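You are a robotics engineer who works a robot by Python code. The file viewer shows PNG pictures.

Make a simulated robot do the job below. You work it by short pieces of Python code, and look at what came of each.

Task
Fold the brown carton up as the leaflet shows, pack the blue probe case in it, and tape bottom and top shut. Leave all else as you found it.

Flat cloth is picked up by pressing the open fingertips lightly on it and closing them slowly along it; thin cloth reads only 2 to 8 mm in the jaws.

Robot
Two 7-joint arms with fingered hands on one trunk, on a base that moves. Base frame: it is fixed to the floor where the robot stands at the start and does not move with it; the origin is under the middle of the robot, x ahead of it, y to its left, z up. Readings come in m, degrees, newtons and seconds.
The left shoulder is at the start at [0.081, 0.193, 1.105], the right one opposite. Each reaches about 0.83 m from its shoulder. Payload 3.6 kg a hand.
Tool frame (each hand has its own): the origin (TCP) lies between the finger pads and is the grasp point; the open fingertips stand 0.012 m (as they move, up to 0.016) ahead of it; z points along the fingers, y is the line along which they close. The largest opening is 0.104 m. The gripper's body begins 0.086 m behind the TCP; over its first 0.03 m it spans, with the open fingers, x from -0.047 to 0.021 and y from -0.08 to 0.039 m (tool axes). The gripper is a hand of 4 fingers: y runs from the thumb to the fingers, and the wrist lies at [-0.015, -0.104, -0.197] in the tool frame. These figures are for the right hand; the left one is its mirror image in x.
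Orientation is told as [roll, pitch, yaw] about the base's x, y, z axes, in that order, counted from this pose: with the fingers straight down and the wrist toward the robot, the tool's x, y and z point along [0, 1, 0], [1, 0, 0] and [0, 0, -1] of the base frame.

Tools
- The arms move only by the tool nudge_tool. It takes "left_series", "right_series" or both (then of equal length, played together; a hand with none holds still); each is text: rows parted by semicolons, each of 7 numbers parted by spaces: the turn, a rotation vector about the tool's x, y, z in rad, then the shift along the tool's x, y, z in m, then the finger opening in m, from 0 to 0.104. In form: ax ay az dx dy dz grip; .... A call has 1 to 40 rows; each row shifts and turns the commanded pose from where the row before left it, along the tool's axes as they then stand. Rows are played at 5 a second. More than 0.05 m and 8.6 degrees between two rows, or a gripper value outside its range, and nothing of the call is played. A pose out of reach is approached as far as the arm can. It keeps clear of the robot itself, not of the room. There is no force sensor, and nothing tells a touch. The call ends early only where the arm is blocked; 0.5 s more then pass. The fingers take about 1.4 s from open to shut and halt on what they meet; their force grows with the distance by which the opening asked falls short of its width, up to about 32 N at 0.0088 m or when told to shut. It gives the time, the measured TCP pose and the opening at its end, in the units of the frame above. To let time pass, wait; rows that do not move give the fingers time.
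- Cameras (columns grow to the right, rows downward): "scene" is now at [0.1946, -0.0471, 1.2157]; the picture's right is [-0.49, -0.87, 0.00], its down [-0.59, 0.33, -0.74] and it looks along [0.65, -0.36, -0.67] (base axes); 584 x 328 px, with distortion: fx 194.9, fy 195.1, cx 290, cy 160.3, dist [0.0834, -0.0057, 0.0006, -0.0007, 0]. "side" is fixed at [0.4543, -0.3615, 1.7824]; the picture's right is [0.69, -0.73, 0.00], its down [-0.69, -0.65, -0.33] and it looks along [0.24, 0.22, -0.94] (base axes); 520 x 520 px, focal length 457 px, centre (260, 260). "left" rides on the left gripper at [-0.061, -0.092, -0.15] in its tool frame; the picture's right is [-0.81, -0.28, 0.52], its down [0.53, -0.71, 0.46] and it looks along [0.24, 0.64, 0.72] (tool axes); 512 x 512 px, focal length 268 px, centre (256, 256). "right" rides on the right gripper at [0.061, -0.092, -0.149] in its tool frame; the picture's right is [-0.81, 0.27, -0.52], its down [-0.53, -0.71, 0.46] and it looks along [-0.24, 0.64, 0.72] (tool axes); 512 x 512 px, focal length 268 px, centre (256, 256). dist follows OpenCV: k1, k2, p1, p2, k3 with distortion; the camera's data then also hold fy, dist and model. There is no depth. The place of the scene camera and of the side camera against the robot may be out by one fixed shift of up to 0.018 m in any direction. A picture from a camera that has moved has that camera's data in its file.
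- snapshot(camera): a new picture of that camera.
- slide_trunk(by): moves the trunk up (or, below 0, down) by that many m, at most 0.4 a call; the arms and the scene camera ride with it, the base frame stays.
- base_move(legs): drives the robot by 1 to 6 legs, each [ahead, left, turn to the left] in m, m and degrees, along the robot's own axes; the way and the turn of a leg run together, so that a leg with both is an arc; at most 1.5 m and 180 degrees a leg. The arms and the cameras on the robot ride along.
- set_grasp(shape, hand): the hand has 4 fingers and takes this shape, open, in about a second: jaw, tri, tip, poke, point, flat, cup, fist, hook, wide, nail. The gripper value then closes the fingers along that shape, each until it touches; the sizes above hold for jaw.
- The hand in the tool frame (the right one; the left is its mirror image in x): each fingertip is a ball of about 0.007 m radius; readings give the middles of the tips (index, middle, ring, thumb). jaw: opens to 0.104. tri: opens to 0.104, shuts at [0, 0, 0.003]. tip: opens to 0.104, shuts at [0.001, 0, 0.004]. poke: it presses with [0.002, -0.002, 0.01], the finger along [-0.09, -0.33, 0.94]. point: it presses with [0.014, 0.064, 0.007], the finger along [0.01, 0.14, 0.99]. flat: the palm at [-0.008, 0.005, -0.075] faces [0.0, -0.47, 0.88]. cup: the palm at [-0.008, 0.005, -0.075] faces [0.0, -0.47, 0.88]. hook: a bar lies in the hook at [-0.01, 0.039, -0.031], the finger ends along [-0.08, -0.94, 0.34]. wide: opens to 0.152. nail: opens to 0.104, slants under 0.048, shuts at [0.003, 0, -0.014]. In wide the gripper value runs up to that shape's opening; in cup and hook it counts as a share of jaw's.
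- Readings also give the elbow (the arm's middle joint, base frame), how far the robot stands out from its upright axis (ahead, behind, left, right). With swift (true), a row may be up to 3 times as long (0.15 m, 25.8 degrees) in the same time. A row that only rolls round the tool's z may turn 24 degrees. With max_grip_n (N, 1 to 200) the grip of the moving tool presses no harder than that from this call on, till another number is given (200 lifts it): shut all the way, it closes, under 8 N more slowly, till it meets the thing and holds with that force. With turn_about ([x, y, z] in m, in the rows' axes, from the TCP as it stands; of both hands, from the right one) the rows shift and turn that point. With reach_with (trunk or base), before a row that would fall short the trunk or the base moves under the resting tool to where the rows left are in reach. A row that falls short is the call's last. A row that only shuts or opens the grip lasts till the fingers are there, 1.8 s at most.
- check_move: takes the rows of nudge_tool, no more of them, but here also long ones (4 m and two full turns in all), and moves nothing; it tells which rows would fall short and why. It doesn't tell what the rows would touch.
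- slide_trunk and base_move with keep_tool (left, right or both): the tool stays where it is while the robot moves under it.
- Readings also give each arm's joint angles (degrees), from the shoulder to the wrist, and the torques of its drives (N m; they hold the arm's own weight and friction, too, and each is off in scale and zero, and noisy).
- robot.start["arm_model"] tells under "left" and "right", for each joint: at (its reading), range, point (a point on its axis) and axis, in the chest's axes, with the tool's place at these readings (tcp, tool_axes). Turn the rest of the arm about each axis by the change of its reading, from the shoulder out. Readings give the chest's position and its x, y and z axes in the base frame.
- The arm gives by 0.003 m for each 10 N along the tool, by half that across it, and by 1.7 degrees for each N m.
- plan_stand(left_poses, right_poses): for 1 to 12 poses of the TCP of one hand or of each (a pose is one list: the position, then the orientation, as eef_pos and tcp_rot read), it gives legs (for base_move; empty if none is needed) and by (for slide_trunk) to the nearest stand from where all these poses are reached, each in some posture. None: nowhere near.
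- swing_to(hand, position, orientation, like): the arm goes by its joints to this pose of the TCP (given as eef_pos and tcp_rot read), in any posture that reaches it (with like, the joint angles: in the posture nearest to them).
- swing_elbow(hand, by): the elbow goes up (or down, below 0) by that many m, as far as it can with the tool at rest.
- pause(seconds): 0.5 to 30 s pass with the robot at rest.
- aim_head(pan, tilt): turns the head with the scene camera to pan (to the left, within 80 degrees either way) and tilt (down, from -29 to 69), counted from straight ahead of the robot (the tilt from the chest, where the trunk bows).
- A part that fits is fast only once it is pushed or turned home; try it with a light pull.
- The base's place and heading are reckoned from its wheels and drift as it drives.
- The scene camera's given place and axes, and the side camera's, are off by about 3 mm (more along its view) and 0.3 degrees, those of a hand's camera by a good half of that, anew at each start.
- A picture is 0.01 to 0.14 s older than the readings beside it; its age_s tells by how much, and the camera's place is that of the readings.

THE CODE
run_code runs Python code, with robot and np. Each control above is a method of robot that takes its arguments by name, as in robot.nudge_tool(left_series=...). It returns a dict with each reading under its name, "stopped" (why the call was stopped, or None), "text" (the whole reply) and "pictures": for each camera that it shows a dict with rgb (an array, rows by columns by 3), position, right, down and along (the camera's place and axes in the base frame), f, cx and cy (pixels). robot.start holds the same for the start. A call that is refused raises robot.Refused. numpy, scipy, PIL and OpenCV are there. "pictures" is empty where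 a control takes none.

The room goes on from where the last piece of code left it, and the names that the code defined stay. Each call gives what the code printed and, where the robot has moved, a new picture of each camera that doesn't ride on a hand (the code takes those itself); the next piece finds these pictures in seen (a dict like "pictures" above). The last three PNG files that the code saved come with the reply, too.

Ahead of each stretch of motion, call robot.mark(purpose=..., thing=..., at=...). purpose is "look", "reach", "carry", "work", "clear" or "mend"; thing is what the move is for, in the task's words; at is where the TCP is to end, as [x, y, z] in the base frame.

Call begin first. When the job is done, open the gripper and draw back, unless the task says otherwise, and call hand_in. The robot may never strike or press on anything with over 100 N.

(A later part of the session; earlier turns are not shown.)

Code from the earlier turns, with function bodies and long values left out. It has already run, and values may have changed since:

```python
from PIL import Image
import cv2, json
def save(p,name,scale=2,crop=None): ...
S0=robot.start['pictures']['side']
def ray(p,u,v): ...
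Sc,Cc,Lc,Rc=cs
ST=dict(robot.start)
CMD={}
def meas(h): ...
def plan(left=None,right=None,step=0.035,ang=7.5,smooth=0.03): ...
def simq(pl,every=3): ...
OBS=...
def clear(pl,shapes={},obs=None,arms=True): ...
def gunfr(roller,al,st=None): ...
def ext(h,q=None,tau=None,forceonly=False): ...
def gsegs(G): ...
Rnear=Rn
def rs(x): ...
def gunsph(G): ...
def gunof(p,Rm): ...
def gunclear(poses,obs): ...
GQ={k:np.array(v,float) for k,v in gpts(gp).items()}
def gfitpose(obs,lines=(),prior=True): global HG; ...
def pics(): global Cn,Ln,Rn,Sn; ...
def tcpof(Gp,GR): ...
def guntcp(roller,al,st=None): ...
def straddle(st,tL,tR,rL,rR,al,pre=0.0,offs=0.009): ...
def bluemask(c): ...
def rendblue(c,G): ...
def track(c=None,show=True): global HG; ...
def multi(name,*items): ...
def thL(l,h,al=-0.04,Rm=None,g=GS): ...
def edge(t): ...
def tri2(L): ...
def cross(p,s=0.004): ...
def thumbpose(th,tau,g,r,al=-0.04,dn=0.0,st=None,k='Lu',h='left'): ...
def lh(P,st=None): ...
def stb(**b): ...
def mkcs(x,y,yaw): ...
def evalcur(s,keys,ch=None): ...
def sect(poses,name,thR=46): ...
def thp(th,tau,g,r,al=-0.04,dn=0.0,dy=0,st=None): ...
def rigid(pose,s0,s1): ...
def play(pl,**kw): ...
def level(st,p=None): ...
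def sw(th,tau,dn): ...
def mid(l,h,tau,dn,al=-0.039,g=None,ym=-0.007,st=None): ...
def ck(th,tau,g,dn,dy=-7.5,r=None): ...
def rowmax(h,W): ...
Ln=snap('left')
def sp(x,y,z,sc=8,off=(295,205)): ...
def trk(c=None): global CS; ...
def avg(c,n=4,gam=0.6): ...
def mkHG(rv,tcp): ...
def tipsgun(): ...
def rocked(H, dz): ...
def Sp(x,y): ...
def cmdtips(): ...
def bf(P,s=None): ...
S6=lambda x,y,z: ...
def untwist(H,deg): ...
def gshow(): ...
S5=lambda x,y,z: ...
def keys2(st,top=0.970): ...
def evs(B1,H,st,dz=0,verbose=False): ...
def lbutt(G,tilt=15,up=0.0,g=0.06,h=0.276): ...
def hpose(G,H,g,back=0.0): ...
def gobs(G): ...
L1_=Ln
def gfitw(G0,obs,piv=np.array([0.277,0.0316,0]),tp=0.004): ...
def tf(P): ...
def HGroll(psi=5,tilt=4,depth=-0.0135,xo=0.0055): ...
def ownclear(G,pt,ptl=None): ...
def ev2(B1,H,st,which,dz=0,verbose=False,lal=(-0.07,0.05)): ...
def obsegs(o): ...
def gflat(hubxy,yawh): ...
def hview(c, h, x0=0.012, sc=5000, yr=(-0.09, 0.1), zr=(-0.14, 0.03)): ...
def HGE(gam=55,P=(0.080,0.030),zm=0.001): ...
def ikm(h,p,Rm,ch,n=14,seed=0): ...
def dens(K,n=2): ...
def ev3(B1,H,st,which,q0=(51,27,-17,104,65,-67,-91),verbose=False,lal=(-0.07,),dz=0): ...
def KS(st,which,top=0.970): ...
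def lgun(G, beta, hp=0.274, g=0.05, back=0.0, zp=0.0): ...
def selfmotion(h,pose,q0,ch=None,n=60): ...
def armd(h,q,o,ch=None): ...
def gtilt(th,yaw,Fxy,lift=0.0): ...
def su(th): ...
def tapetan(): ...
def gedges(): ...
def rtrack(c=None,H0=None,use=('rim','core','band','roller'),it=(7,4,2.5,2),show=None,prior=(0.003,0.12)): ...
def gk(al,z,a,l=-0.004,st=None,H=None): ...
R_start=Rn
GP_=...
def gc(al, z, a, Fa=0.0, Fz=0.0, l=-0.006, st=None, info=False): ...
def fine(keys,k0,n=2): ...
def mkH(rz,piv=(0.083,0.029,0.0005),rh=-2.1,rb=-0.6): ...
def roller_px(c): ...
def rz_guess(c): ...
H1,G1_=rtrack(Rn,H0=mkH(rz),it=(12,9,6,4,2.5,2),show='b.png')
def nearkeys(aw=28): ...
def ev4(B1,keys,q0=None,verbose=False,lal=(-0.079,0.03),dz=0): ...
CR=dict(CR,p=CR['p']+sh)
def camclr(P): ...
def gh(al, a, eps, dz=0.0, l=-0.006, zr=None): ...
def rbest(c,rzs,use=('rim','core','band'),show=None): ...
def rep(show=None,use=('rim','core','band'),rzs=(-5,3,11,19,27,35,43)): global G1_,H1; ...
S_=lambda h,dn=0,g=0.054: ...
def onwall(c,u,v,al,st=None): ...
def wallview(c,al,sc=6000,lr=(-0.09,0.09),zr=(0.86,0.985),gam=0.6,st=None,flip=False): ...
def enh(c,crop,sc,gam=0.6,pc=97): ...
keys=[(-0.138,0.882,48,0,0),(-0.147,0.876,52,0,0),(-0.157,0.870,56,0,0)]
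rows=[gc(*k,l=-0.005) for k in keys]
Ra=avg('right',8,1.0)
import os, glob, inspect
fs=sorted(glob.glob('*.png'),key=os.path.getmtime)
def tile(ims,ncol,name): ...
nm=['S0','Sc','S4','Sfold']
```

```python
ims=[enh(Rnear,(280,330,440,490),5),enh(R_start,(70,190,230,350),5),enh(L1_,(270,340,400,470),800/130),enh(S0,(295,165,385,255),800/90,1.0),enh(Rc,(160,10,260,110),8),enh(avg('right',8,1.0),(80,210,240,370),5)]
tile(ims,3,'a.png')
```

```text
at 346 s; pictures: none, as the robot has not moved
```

View /workdir/runs/start0/a.png

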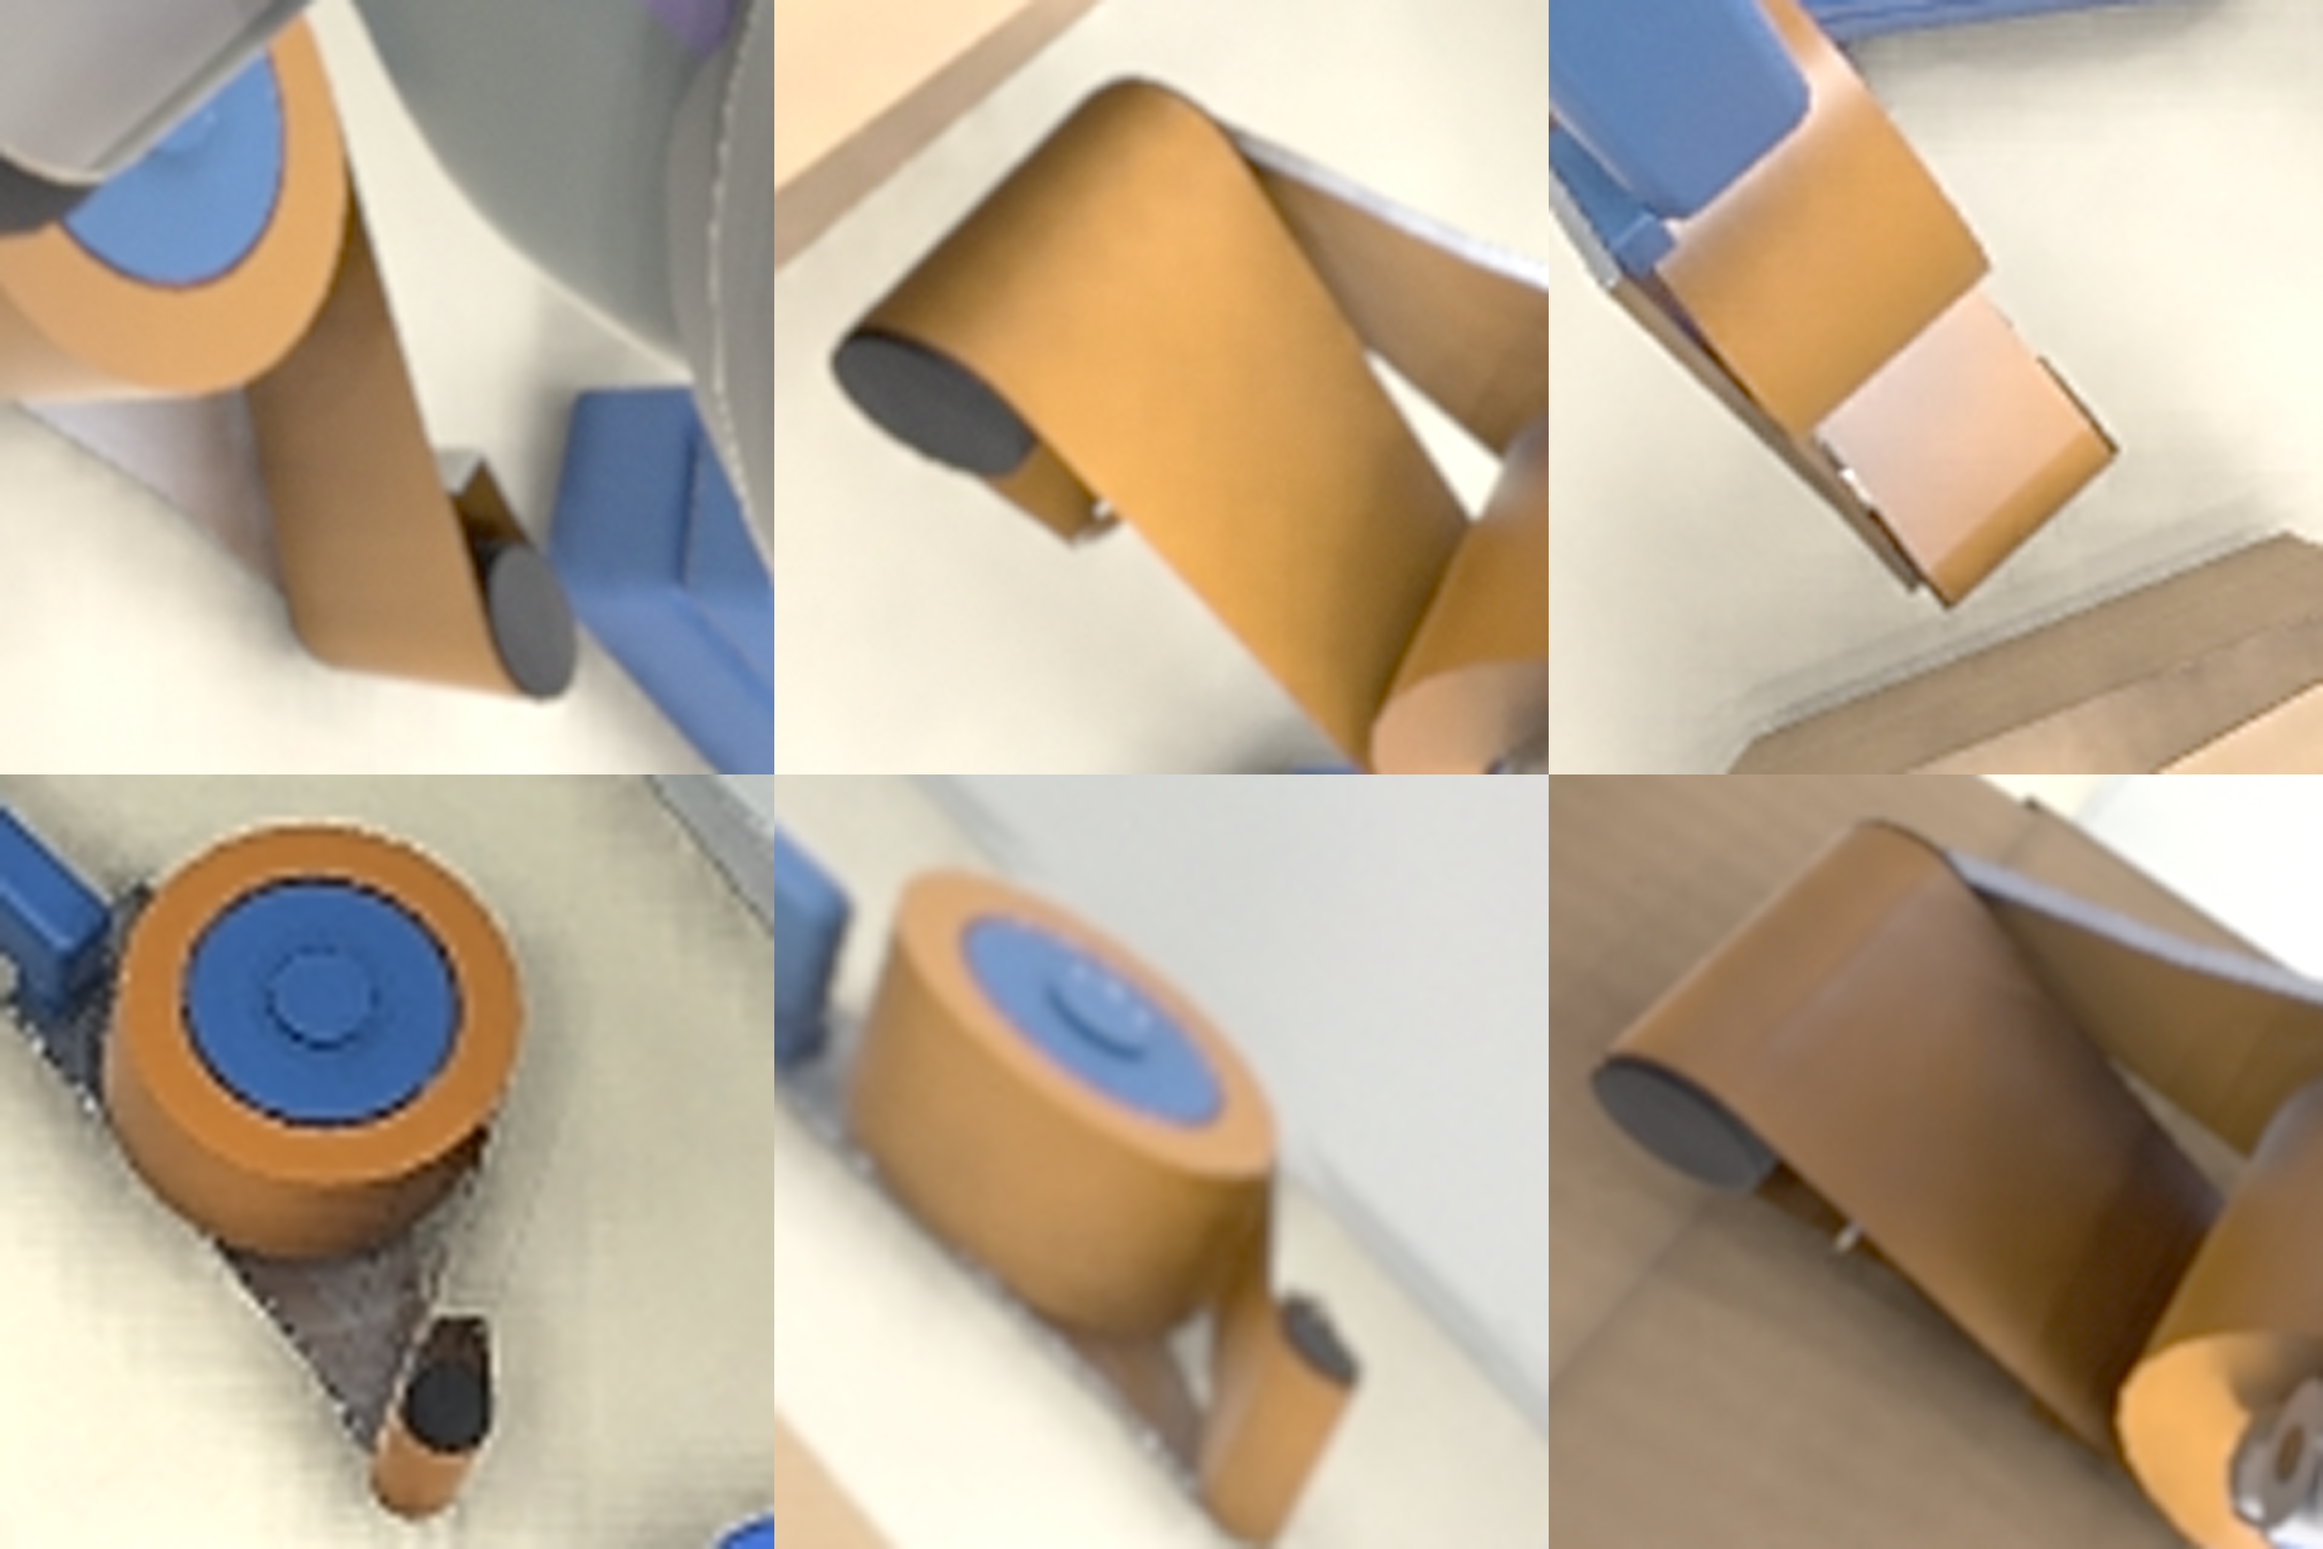

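```python
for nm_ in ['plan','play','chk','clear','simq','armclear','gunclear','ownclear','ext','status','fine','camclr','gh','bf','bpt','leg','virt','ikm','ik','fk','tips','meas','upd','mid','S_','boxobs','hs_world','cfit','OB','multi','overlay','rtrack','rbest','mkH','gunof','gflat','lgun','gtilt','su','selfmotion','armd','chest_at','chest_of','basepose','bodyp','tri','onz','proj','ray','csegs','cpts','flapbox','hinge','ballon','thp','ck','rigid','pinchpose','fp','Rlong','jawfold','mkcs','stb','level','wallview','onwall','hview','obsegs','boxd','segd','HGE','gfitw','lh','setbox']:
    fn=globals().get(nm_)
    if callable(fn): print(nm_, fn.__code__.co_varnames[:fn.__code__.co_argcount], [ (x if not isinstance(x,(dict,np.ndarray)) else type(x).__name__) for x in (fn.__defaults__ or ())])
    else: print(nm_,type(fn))
print(CMD)
print(gc(-0.1555,0.8696,56))
print(CR); print(H1); print(G1_)
print(list(ST.keys()))
```

```text
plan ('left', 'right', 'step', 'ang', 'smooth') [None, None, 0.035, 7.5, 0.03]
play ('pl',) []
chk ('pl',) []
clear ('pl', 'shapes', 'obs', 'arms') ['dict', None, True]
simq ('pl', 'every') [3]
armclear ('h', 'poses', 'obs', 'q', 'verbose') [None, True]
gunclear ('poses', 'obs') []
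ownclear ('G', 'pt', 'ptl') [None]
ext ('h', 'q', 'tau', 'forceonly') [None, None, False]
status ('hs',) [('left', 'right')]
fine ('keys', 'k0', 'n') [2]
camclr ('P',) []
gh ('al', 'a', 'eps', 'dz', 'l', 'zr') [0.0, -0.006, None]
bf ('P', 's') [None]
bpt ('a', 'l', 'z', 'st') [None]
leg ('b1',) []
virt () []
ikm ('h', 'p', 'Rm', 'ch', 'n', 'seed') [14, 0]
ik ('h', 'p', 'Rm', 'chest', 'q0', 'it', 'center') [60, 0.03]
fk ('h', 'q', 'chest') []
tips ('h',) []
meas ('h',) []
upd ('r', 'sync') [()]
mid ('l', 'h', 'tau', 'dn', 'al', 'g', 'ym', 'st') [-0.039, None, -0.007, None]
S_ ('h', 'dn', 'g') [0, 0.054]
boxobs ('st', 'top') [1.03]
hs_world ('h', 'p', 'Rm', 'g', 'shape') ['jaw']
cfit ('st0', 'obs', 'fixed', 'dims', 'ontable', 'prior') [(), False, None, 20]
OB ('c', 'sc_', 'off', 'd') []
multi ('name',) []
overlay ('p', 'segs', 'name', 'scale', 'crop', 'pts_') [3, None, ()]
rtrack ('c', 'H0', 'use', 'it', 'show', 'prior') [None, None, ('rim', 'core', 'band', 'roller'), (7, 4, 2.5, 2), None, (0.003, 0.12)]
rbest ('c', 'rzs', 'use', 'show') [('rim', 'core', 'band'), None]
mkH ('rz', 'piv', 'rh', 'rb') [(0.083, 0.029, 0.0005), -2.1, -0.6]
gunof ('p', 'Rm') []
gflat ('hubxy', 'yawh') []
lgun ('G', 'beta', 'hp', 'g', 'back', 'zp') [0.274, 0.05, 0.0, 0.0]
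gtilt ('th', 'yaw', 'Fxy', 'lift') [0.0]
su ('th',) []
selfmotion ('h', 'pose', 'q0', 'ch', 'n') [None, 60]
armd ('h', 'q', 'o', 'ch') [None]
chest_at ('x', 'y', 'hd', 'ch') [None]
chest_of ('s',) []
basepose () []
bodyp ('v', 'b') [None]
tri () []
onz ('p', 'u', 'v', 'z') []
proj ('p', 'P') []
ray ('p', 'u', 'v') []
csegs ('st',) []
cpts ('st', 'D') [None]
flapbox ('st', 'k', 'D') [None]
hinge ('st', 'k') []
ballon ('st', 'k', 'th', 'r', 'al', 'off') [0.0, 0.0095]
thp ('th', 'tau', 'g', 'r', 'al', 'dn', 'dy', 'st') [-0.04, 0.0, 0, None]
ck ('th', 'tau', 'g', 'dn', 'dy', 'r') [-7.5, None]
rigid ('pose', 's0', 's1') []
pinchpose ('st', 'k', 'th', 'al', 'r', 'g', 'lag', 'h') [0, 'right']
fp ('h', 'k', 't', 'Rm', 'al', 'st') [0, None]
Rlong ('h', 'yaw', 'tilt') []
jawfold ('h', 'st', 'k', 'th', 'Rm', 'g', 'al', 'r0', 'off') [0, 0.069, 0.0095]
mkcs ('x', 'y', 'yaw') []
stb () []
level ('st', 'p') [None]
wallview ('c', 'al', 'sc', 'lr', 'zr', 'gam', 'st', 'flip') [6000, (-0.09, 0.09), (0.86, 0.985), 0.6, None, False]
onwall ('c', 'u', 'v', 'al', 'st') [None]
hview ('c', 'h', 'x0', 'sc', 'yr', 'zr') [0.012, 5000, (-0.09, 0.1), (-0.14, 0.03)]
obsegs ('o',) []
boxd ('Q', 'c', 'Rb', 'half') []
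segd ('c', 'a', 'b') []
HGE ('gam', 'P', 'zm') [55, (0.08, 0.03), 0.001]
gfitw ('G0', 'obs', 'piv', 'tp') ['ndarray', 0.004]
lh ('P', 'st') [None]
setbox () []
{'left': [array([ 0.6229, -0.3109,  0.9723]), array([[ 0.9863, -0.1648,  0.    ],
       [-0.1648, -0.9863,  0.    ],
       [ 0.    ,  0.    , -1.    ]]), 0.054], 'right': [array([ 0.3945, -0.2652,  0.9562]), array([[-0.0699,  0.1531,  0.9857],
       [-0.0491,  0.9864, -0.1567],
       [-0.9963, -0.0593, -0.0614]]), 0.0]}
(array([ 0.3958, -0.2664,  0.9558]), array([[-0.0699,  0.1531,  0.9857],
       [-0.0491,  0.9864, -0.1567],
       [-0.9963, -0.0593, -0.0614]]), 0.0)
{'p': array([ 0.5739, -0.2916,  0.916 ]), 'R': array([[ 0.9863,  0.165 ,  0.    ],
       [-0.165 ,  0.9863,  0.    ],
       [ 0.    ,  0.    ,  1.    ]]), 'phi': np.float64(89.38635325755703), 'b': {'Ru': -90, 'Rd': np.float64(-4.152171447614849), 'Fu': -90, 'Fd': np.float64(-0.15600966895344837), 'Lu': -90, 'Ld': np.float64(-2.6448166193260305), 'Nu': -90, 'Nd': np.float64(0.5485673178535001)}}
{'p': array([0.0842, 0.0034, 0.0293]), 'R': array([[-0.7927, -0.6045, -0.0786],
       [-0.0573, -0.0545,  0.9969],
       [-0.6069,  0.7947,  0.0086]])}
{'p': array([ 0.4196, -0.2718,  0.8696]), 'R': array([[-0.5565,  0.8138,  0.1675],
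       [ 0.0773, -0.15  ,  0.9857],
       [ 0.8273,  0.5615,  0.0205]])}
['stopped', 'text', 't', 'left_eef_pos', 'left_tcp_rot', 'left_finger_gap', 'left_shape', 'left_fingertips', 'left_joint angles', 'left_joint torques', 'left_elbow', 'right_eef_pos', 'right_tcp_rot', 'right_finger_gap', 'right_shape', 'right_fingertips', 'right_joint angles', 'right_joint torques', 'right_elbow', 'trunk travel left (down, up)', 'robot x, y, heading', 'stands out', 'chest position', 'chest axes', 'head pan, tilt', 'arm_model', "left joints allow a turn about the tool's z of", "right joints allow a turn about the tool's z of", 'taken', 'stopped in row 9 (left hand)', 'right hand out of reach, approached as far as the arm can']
at 346 s; pictures: none, as the robot has not moved
```

```python
def bladeof(al,z,a):
    c_,s_=np.cos(np.radians(a)),np.sin(np.radians(a))
    return al-0.0121*c_+0.0241*s_, z+0.0121*s_+0.0241*c_
def rollof(al,z,a):
    c_,s_=np.cos(np.radians(a)),np.sin(np.radians(a))
    return al-0.1049*c_+0.0578*s_, z+0.1049*s_+0.0578*c_
def Eing(al,z,a,E=(-0.1185,0.969)):
    c_,s_=np.cos(np.radians(a)),np.sin(np.radians(a)); dx,dz=E[0]-al,E[1]-z
    h_,b_=-dx*c_+dz*s_, dx*s_+dz*c_
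    return round(h_,4),round(b_,4),'roll',round(np.hypot(h_-0.1049,b_-0.0578)-0.054,4),'band',round((0.01378+0.535*b_-h_)*0.882,4)
keys=[(-0.166,0.887,64),(-0.176,0.903,73),(-0.172,0.911,80),(-0.160,0.911,80),(-0.150,0.911,80),(-0.141,0.911,80),(-0.131,0.911,80)]
for k in keys: print(k,np.round(bladeof(*k),4),Eing(*k))
pl=plan(right=[gc(*k) for k in keys])
print(type(pl), pl.keys() if isinstance(pl,dict) else len(pl))
print(simq(pl))
```

```text
(-0.166, 0.887, 64) [-0.1496  0.9084] (np.float64(0.0529), np.float64(0.0786), 'roll', np.float64(0.002), 'band', np.float64(0.0026))
(-0.176, 0.903, 73) [-0.1565  0.9216] (np.float64(0.0463), np.float64(0.0743), 'roll', np.float64(0.0069), 'band', np.float64(0.0064))
(-0.172, 0.911, 80) [-0.1504  0.9271] (np.float64(0.0478), np.float64(0.0628), 'roll', np.float64(0.0033), 'band', np.float64(-0.0004))
(-0.16, 0.911, 80) [-0.1384  0.9271] (np.float64(0.0499), np.float64(0.0509), 'roll', np.float64(0.0014), 'band', np.float64(-0.0078))
(-0.15, 0.911, 80) [-0.1284  0.9271] (np.float64(0.0516), np.float64(0.0411), 'roll', np.float64(0.0018), 'band', np.float64(-0.014))
(-0.141, 0.911, 80) [-0.1194  0.9271] (np.float64(0.0532), np.float64(0.0322), 'roll', np.float64(0.0037), 'band', np.float64(-0.0196))
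(-0.131, 0.911, 80) [-0.1094  0.9271] (np.float64(0.0549), np.float64(0.0224), 'roll', np.float64(0.0072), 'band', np.float64(-0.0257))
<class 'dict'> dict_keys(['right'])
right 0 [ 0.397 -0.266  0.971] e 0.000 m 14 [  99.   49. -123.  130.  123.   36. -147.] el [ 0.05 -0.55  1.16] wr [ 0.19 -0.34  1.02]
right 3 [ 0.428 -0.272  0.999] e 0.000 m 13 [ 126.   39. -134.  130.  148.   28. -135.] el [ 0.11 -0.54  1.27] wr [ 0.25 -0.35  1.1 ]
right 4 [ 0.456 -0.276  0.999] e 0.000 m 14 [ 127.   36. -133.  124.  146.   25. -130.] el [ 0.12 -0.53  1.27] wr [ 0.27 -0.35  1.1 ]
None
at 346 s; pictures: none, as the robot has not moved
```

```python
pl=plan(right=[gc(*k) for k in keys[:3]])
robot.mark(purpose='work',thing='tape gun (tilt the blade onto the tape to cut it)',at=[float(x) for x in gc(*keys[5])[0]])
play(pl)
def fb(h='right'):
    f_=ext(h,forceonly=True); f_=np.asarray(f_[0] if isinstance(f_,tuple) else f_)[:3]
    return np.round(CR['R'].T@f_,1)
print(fb(), bf(meas('right')[0]) , bf(CMD['right'][0]))
rep()
f0=fb()
play(plan(right=[gc(*keys[3])]))
print(fb(), bf(meas('right')[0]) , bf(CMD['right'][0]))
rep()
Image.fromarray(enh(avg('right',8,1.0),(60,180,260,380),5)).save('r.png')
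```

```text
[-4.  -2.9 -1.9] [-0.1575 -0.0077  0.9954] [-0.1599 -0.0045  0.9991]
F left [ 0.4  1.5 15. ] right [-4.  -2.9 -1.9] err mm L [ 1.5 -0.9  9.1] R [ 2.4 -3.2 -3.7] gap 0.0395 t 346.9
trk n {'rim': 40, 'core': 27, 'band': 13} rot(h,b,z) vs HE [-2.5  3.3 -5.1] tcp in gun [0.0821 0.0279 0.0023]
    roller [-0.1722 -0.009   0.9099] alpha 81.0 yaw -0.1 roll 0.7
[-9.  -1.6  2.4] [-0.1507 -0.0046  0.9972] [-0.1479 -0.0045  0.9991]
F left [ 1.9  2.2 12.4] right [-9.  -1.6  2.4] err mm L [ 1.4 -0.1  8.8] R [-2.8 -0.1 -1.9] gap 0.0398 t 347.6
trk n {'rim': 40, 'core': 28, 'band': 14} rot(h,b,z) vs HE [-2.2  2.4 -3.2] tcp in gun [0.0819 0.028  0.0036]
    roller [-0.1683 -0.0086  0.9125] alpha 82.8 yaw 0.2 roll -0.3
at 348 s; pictures: scene, side, r.png
```

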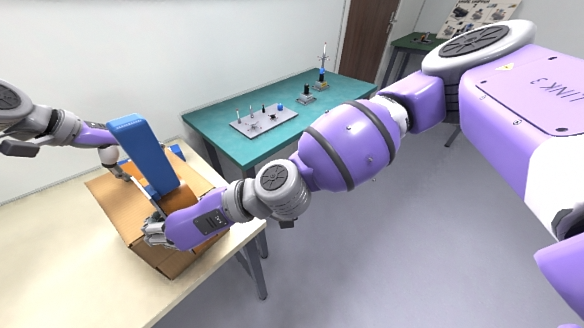

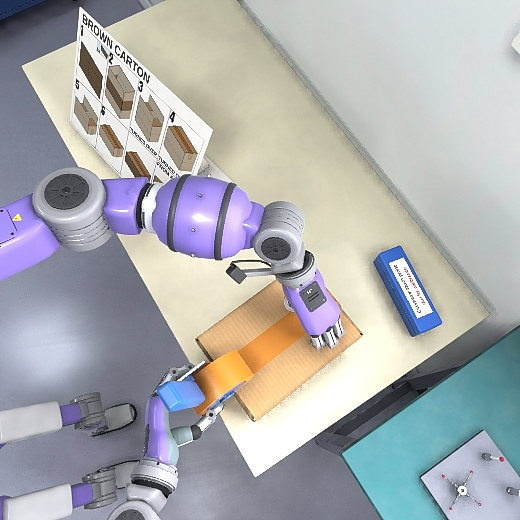

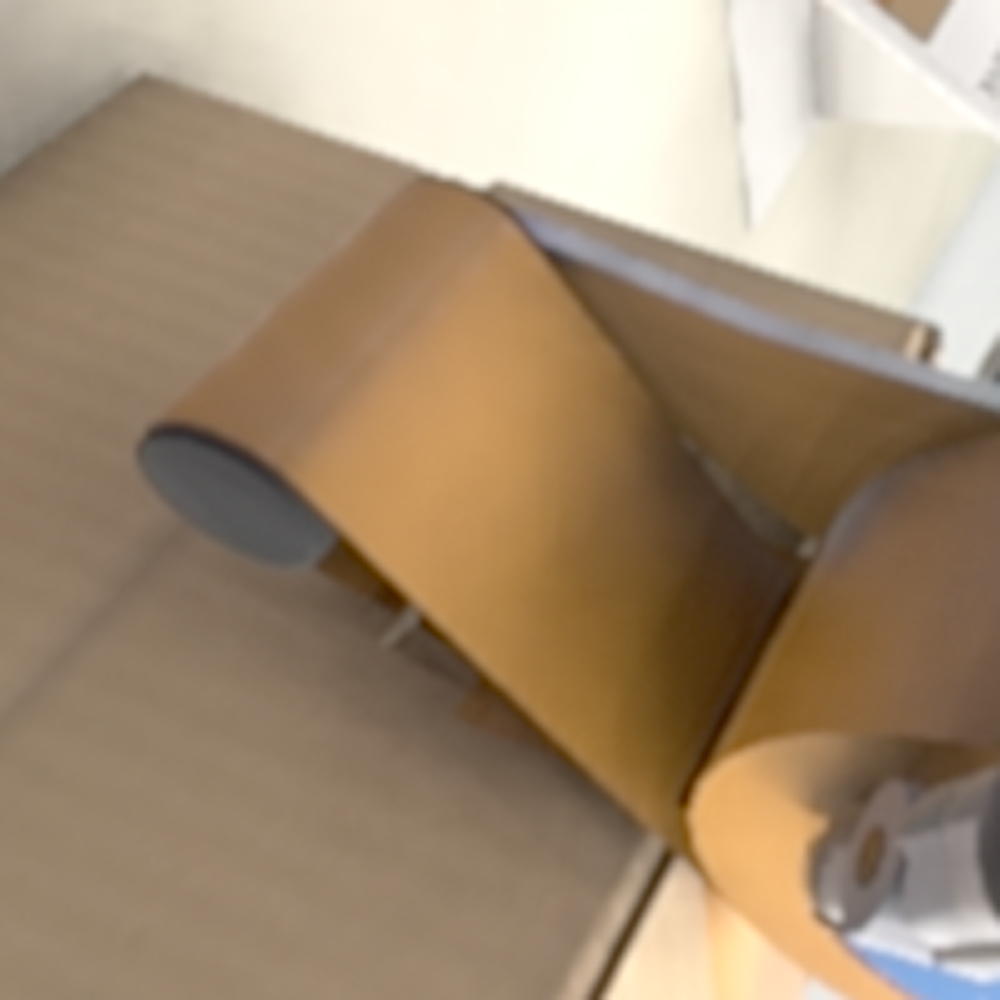

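```python
robot.mark(purpose='work',thing='tape gun (tilt the blade onto the tape to cut it)',at=[float(x) for x in gc(-0.140,0.9135,72)[0]])
play(plan(right=[gc(-0.165,0.9145,75),gc(-0.158,0.9135,72)]))
rep()
play(plan(right=[gc(-0.147,0.9135,72)]))
rep()
Image.fromarray(enh(avg('right',8,1.0),(60,180,260,380),5)).save('r.png')
```

```text
F left [ 1.7  1.8 13.8] right [-5.1 -3.6 -1.3] err mm L [ 1.6 -0.3  6.7] R [-0.6 -1.7 -1.2] gap 0.0396 t 348.3
trk n {'rim': 40, 'core': 27, 'band': 12} rot(h,b,z) vs HE [-2.   2.7 -5.4] tcp in gun [0.0842 0.0264 0.0021]
    roller [-0.1591 -0.0085  0.9132] alpha 72.9 yaw 0.2 roll -0.1
F left [ 2.3  1.4 12.5] right [-4.6 -2.4 -1.2] err mm L [1.5 0.1 6.4] R [-1.  -1.9 -1.2] gap 0.0398 t 349.2
trk n {'rim': 40, 'core': 27, 'band': 14} rot(h,b,z) vs HE [-1.8  2.8 -4.2] tcp in gun [0.0839 0.0274 0.0014]
    roller [-0.1514 -0.0079  0.9133] alpha 74.1 yaw 0.4 roll -0.0
at 349 s; pictures: scene, side, r.png
```

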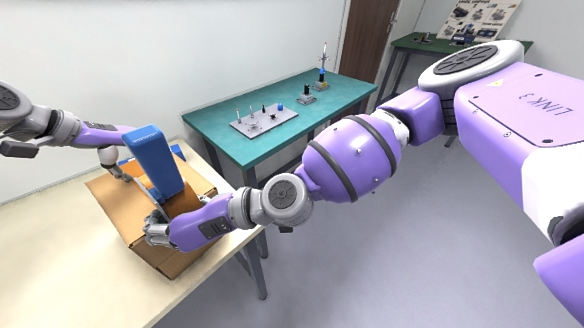

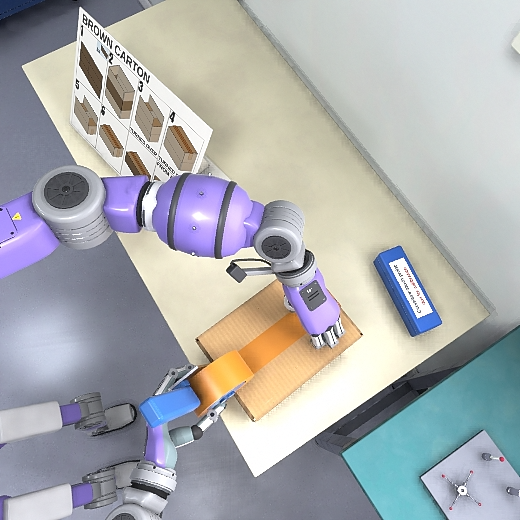

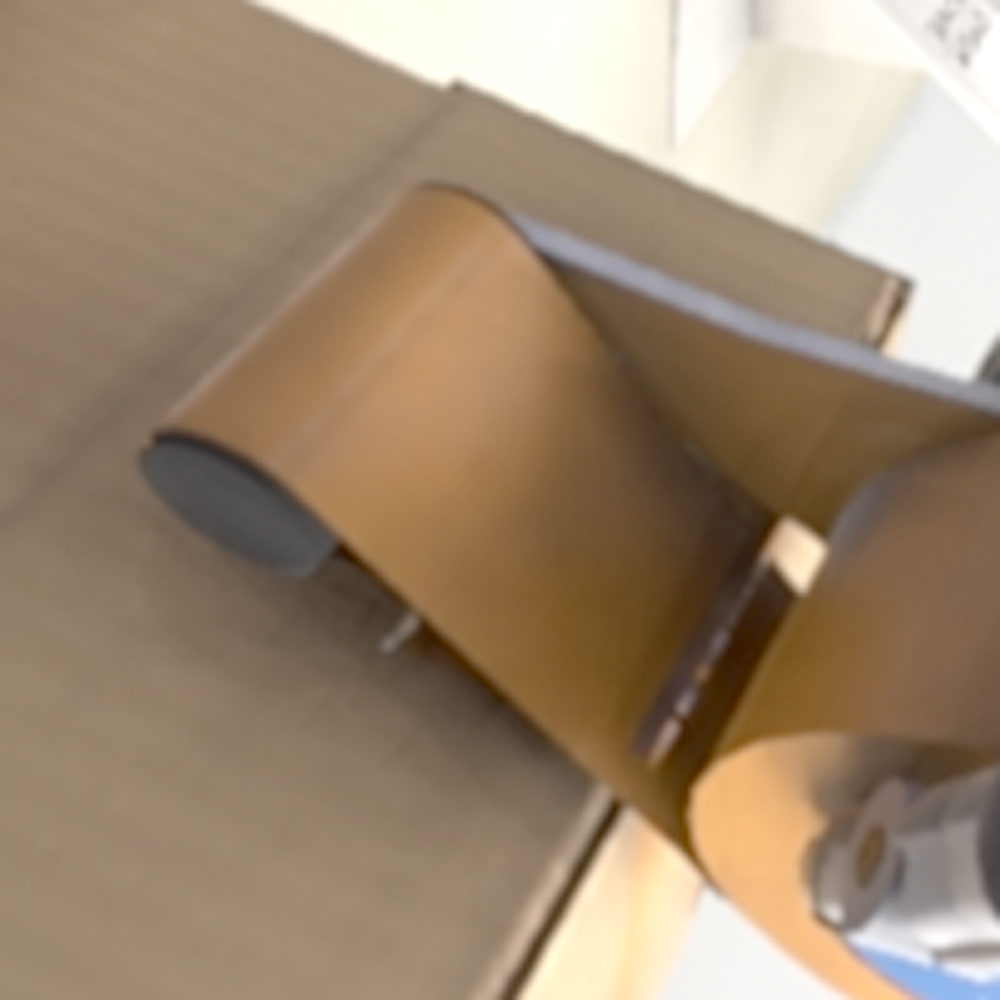

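```python
def ongun(c,u,v,G,zz):
    o=np.asarray(c['position'],float); d_=ray(c,u,v)
    d_=d_[1] if isinstance(d_,tuple) else d_
    o2=G['R'].T@(o-G['p']); d2=G['R'].T@d_
    t_=(zz-o2[2])/d2[2]; return np.round(o2+t_*d2,4)
for (u,v) in [(195.7,269.4),(224.3,288.8),(60+780/5,180+520/5),(60+825/5,180+542/5)]:
    print('plate +b edge',ongun(Rn,u,v,G1_,0.026))
for (u,v) in [(60+540/5,180+250/5),(60+800/5,180+370/5),(60+990/5,180+432/5)]:
    print('plate -b edge',ongun(Rn,u,v,G1_,0.026))
print('blade',ongun(Rn,60+385/5,180+648/5,G1_,-0.025),ongun(Rn,60+415/5,180+618/5,G1_,-0.025))
print('corner',ongun(Rn,60+155/5,180+437/5,G1_,-0.024))
print(Eing(-0.1514,0.9133,74.1))
Image.fromarray(enh(avg('right',12,1.0),(80,250,180,350),10,0.45,90)).save('r.png')
```

```text
plate +b edge [0.0257 0.0346 0.026 ]
plate +b edge [0.049  0.0508 0.026 ]
plate +b edge [0.0419 0.0471 0.026 ]
plate +b edge [0.0497 0.0499 0.026 ]
plate -b edge [ 0.0109 -0.0029  0.026 ]
plate -b edge [0.0503 0.0095 0.026 ]
plate -b edge [0.079  0.0131 0.026 ]
blade [ 0.0101  0.026  -0.025 ] [ 0.0191  0.0149 -0.025 ]
corner [-0.0097 -0.0085 -0.024 ]
(np.float64(0.0446), np.float64(0.0469), 'roll', np.float64(0.0073), 'band', np.float64(-0.005))
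at 349 s; pictures: r.png
```

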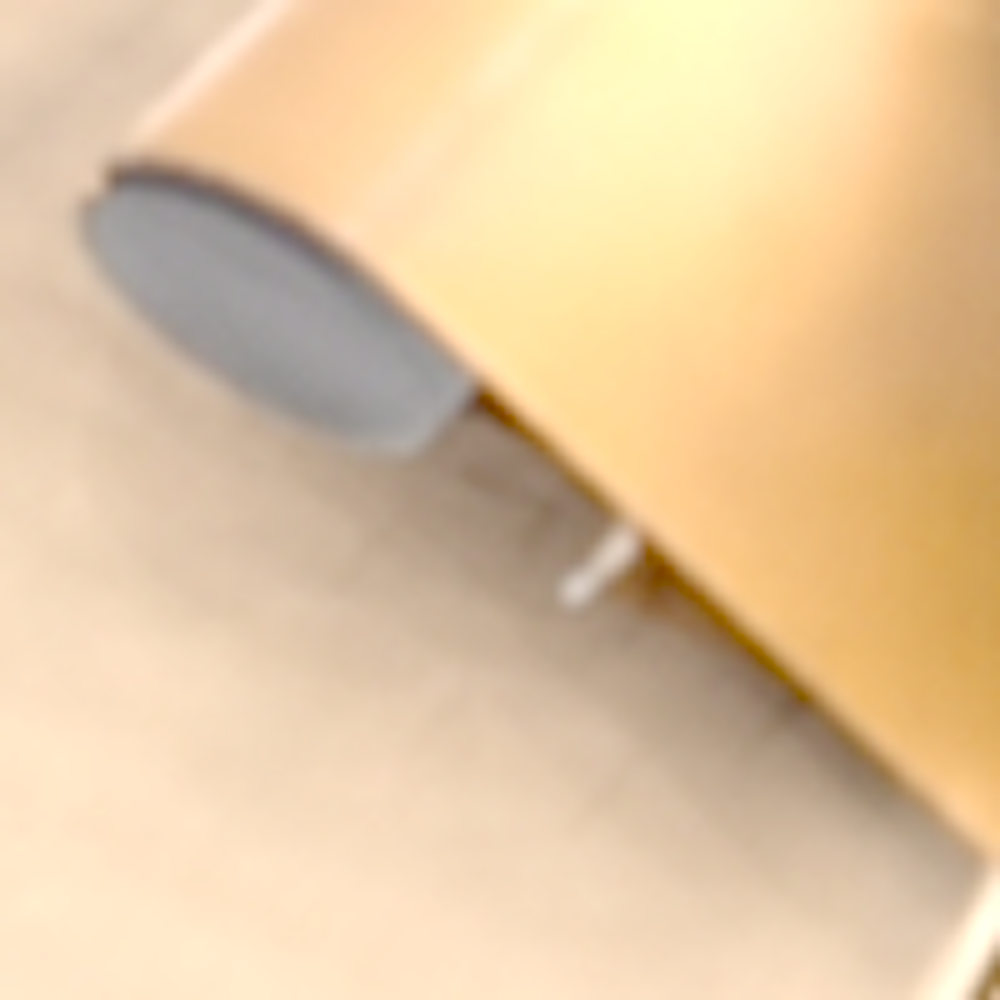

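```python
A_=avg('right',16,1.0)
a_=np.asarray(A_['rgb'] if isinstance(A_,dict) else A_).astype(np.float32)
crop=a_[230:350,70:190]
big=cv2.resize(crop,None,fx=8,fy=8,interpolation=cv2.INTER_CUBIC)
sat=(big[...,0]-big[...,2])/(big.sum(2)/3+1)
s8=np.clip((sat-0.2)/1.2,0,1)*255
lum=np.clip(big/ np.percentile(big,80),0,1.3)/1.3*255
tile([lum.astype(np.uint8),np.dstack([s8]*3).astype(np.uint8)],2,'r.png')
Image.fromarray(enh(avg('scene',8,1.0),(110,150,230,290),7)).save('c.png')
```

```text
at 349 s; pictures: r.png, c.png
```

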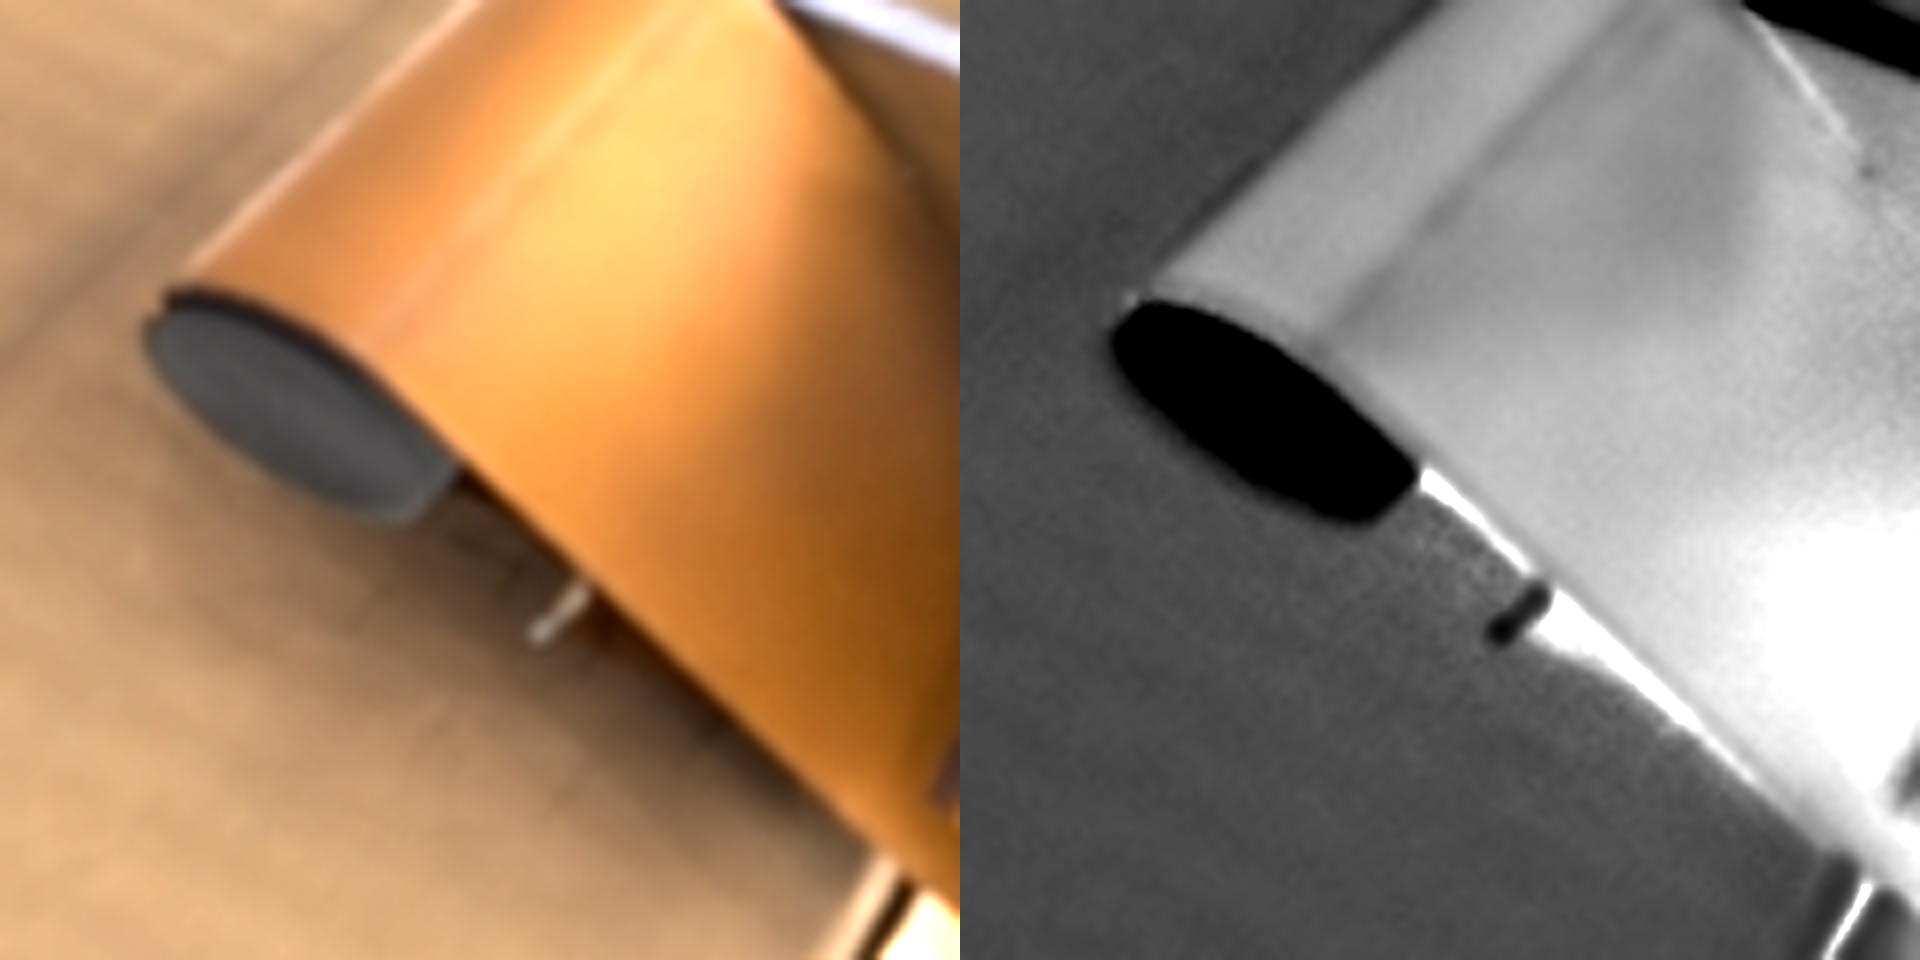

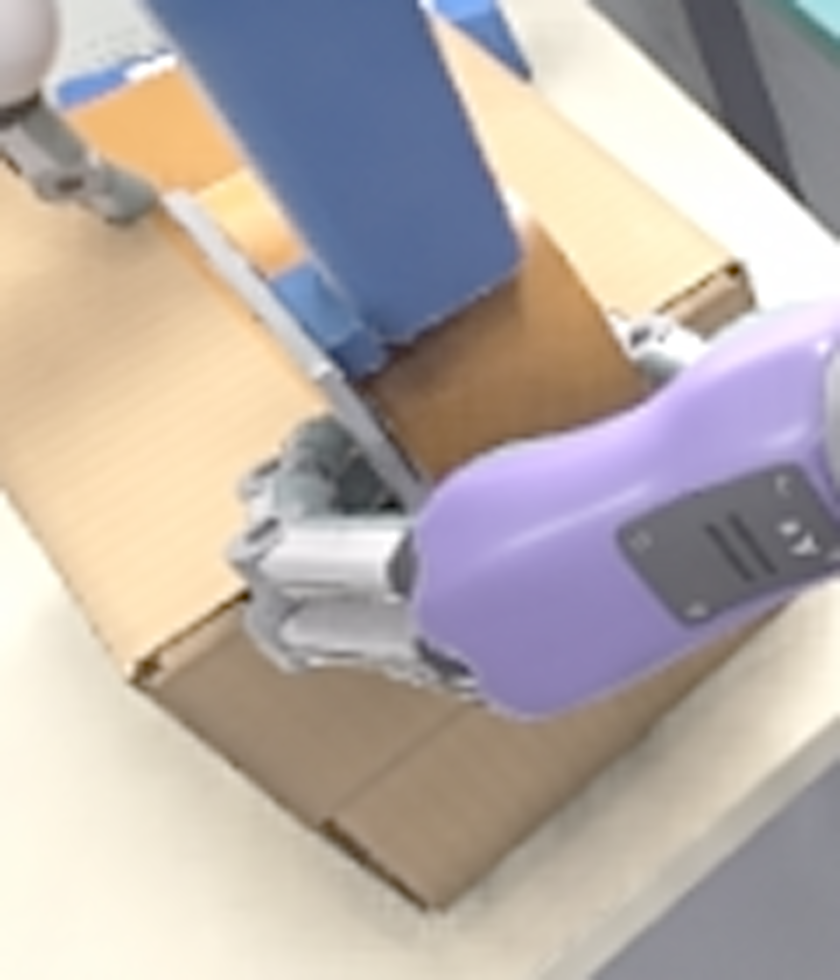

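```python
robot.mark(purpose='work',thing='tape gun (blade onto the free tape to cut it)',at=[float(x) for x in gc(-0.1312,0.897,55,Fa=-4)[0]])
play(plan(right=[gc(-0.143,0.909,65),gc(-0.133,0.904,56),gc(-0.1312,0.903,55,Fa=-4)]))
rep()
def spanpic():
    A_=avg('right',10,1.0)
    a_=np.asarray(A_['rgb'] if isinstance(A_,dict) else A_).astype(np.float32)
    big=cv2.resize(a_[210:370,60:220],None,fx=5,fy=5,interpolation=cv2.INTER_CUBIC)
    sat=(big[...,0]-big[...,2])/(big.sum(2)/3+1)
    s8=np.clip((sat-0.2)/1.2,0,1)*255
    lum=(np.clip(big/ np.percentile(big,85),0,1.3)/1.3)**0.7*255
    return np.hstack([lum.astype(np.uint8),np.dstack([s8]*3).astype(np.uint8)])
Image.fromarray(spanpic()).save('r.png')
```

```text
F left [ 2.5  0.9 12.9] right [-12.4  -2.6   0. ] err mm L [ 1.7 -1.2  7.4] R [-2.6 -1.1 -0.5] gap 0.0398 t 350.2
trk n {'rim': 30, 'core': 27, 'band': 11} rot(h,b,z) vs HE [-2.2  2.8 -4.7] tcp in gun [0.0827 0.0274 0.0019]
    roller [-0.1293 -0.0072  0.9063] alpha 52.1 yaw 0.7 roll -0.1
at 350 s; pictures: scene, side, r.png
```

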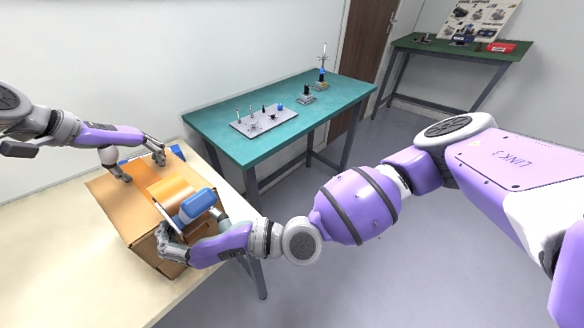

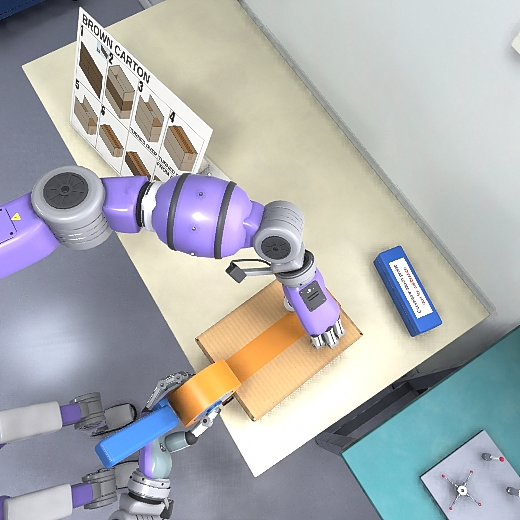

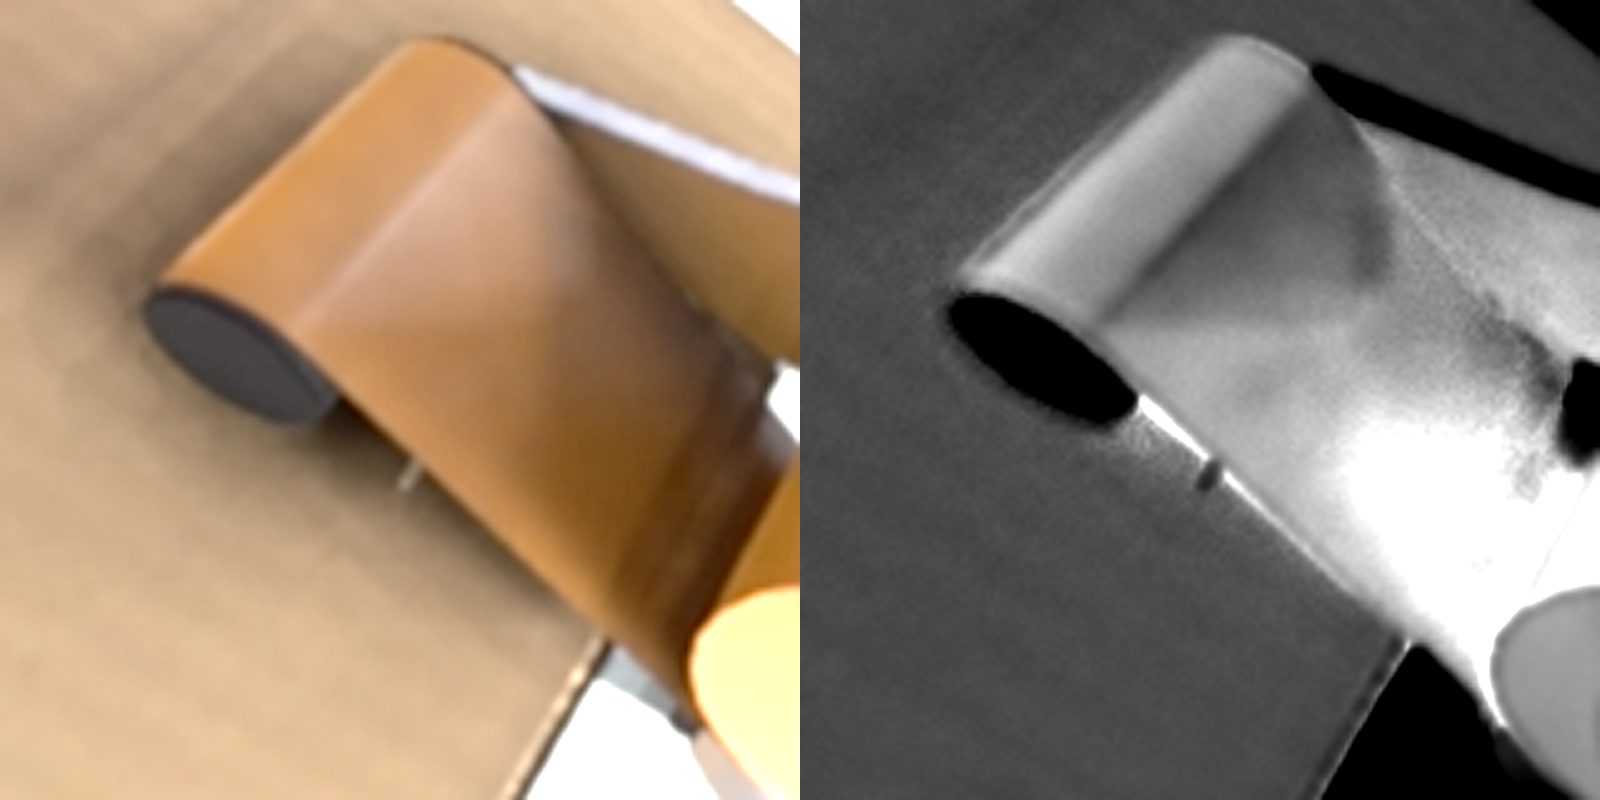

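```python
play(plan(right=[gc(-0.132,0.892,57,Fa=-3)]))
rep()
Image.fromarray(spanpic()).save('r.png')
```

```text
F left [ 3.3  1.6 12.8] right [-12.4  -0.5   6.6] err mm L [ 1.7 -0.9  7.2] R [-5.9 -0.1  1.2] gap 0.0399 t 350.9
trk n {'rim': 42, 'core': 26, 'band': 12} rot(h,b,z) vs HE [ -1.4   1.8 -11.3] tcp in gun [0.0823 0.0264 0.0023]
    roller [-0.1241 -0.0076  0.9011] alpha 47.8 yaw 1.0 roll -1.0
at 351 s; pictures: scene, side, r.png
```

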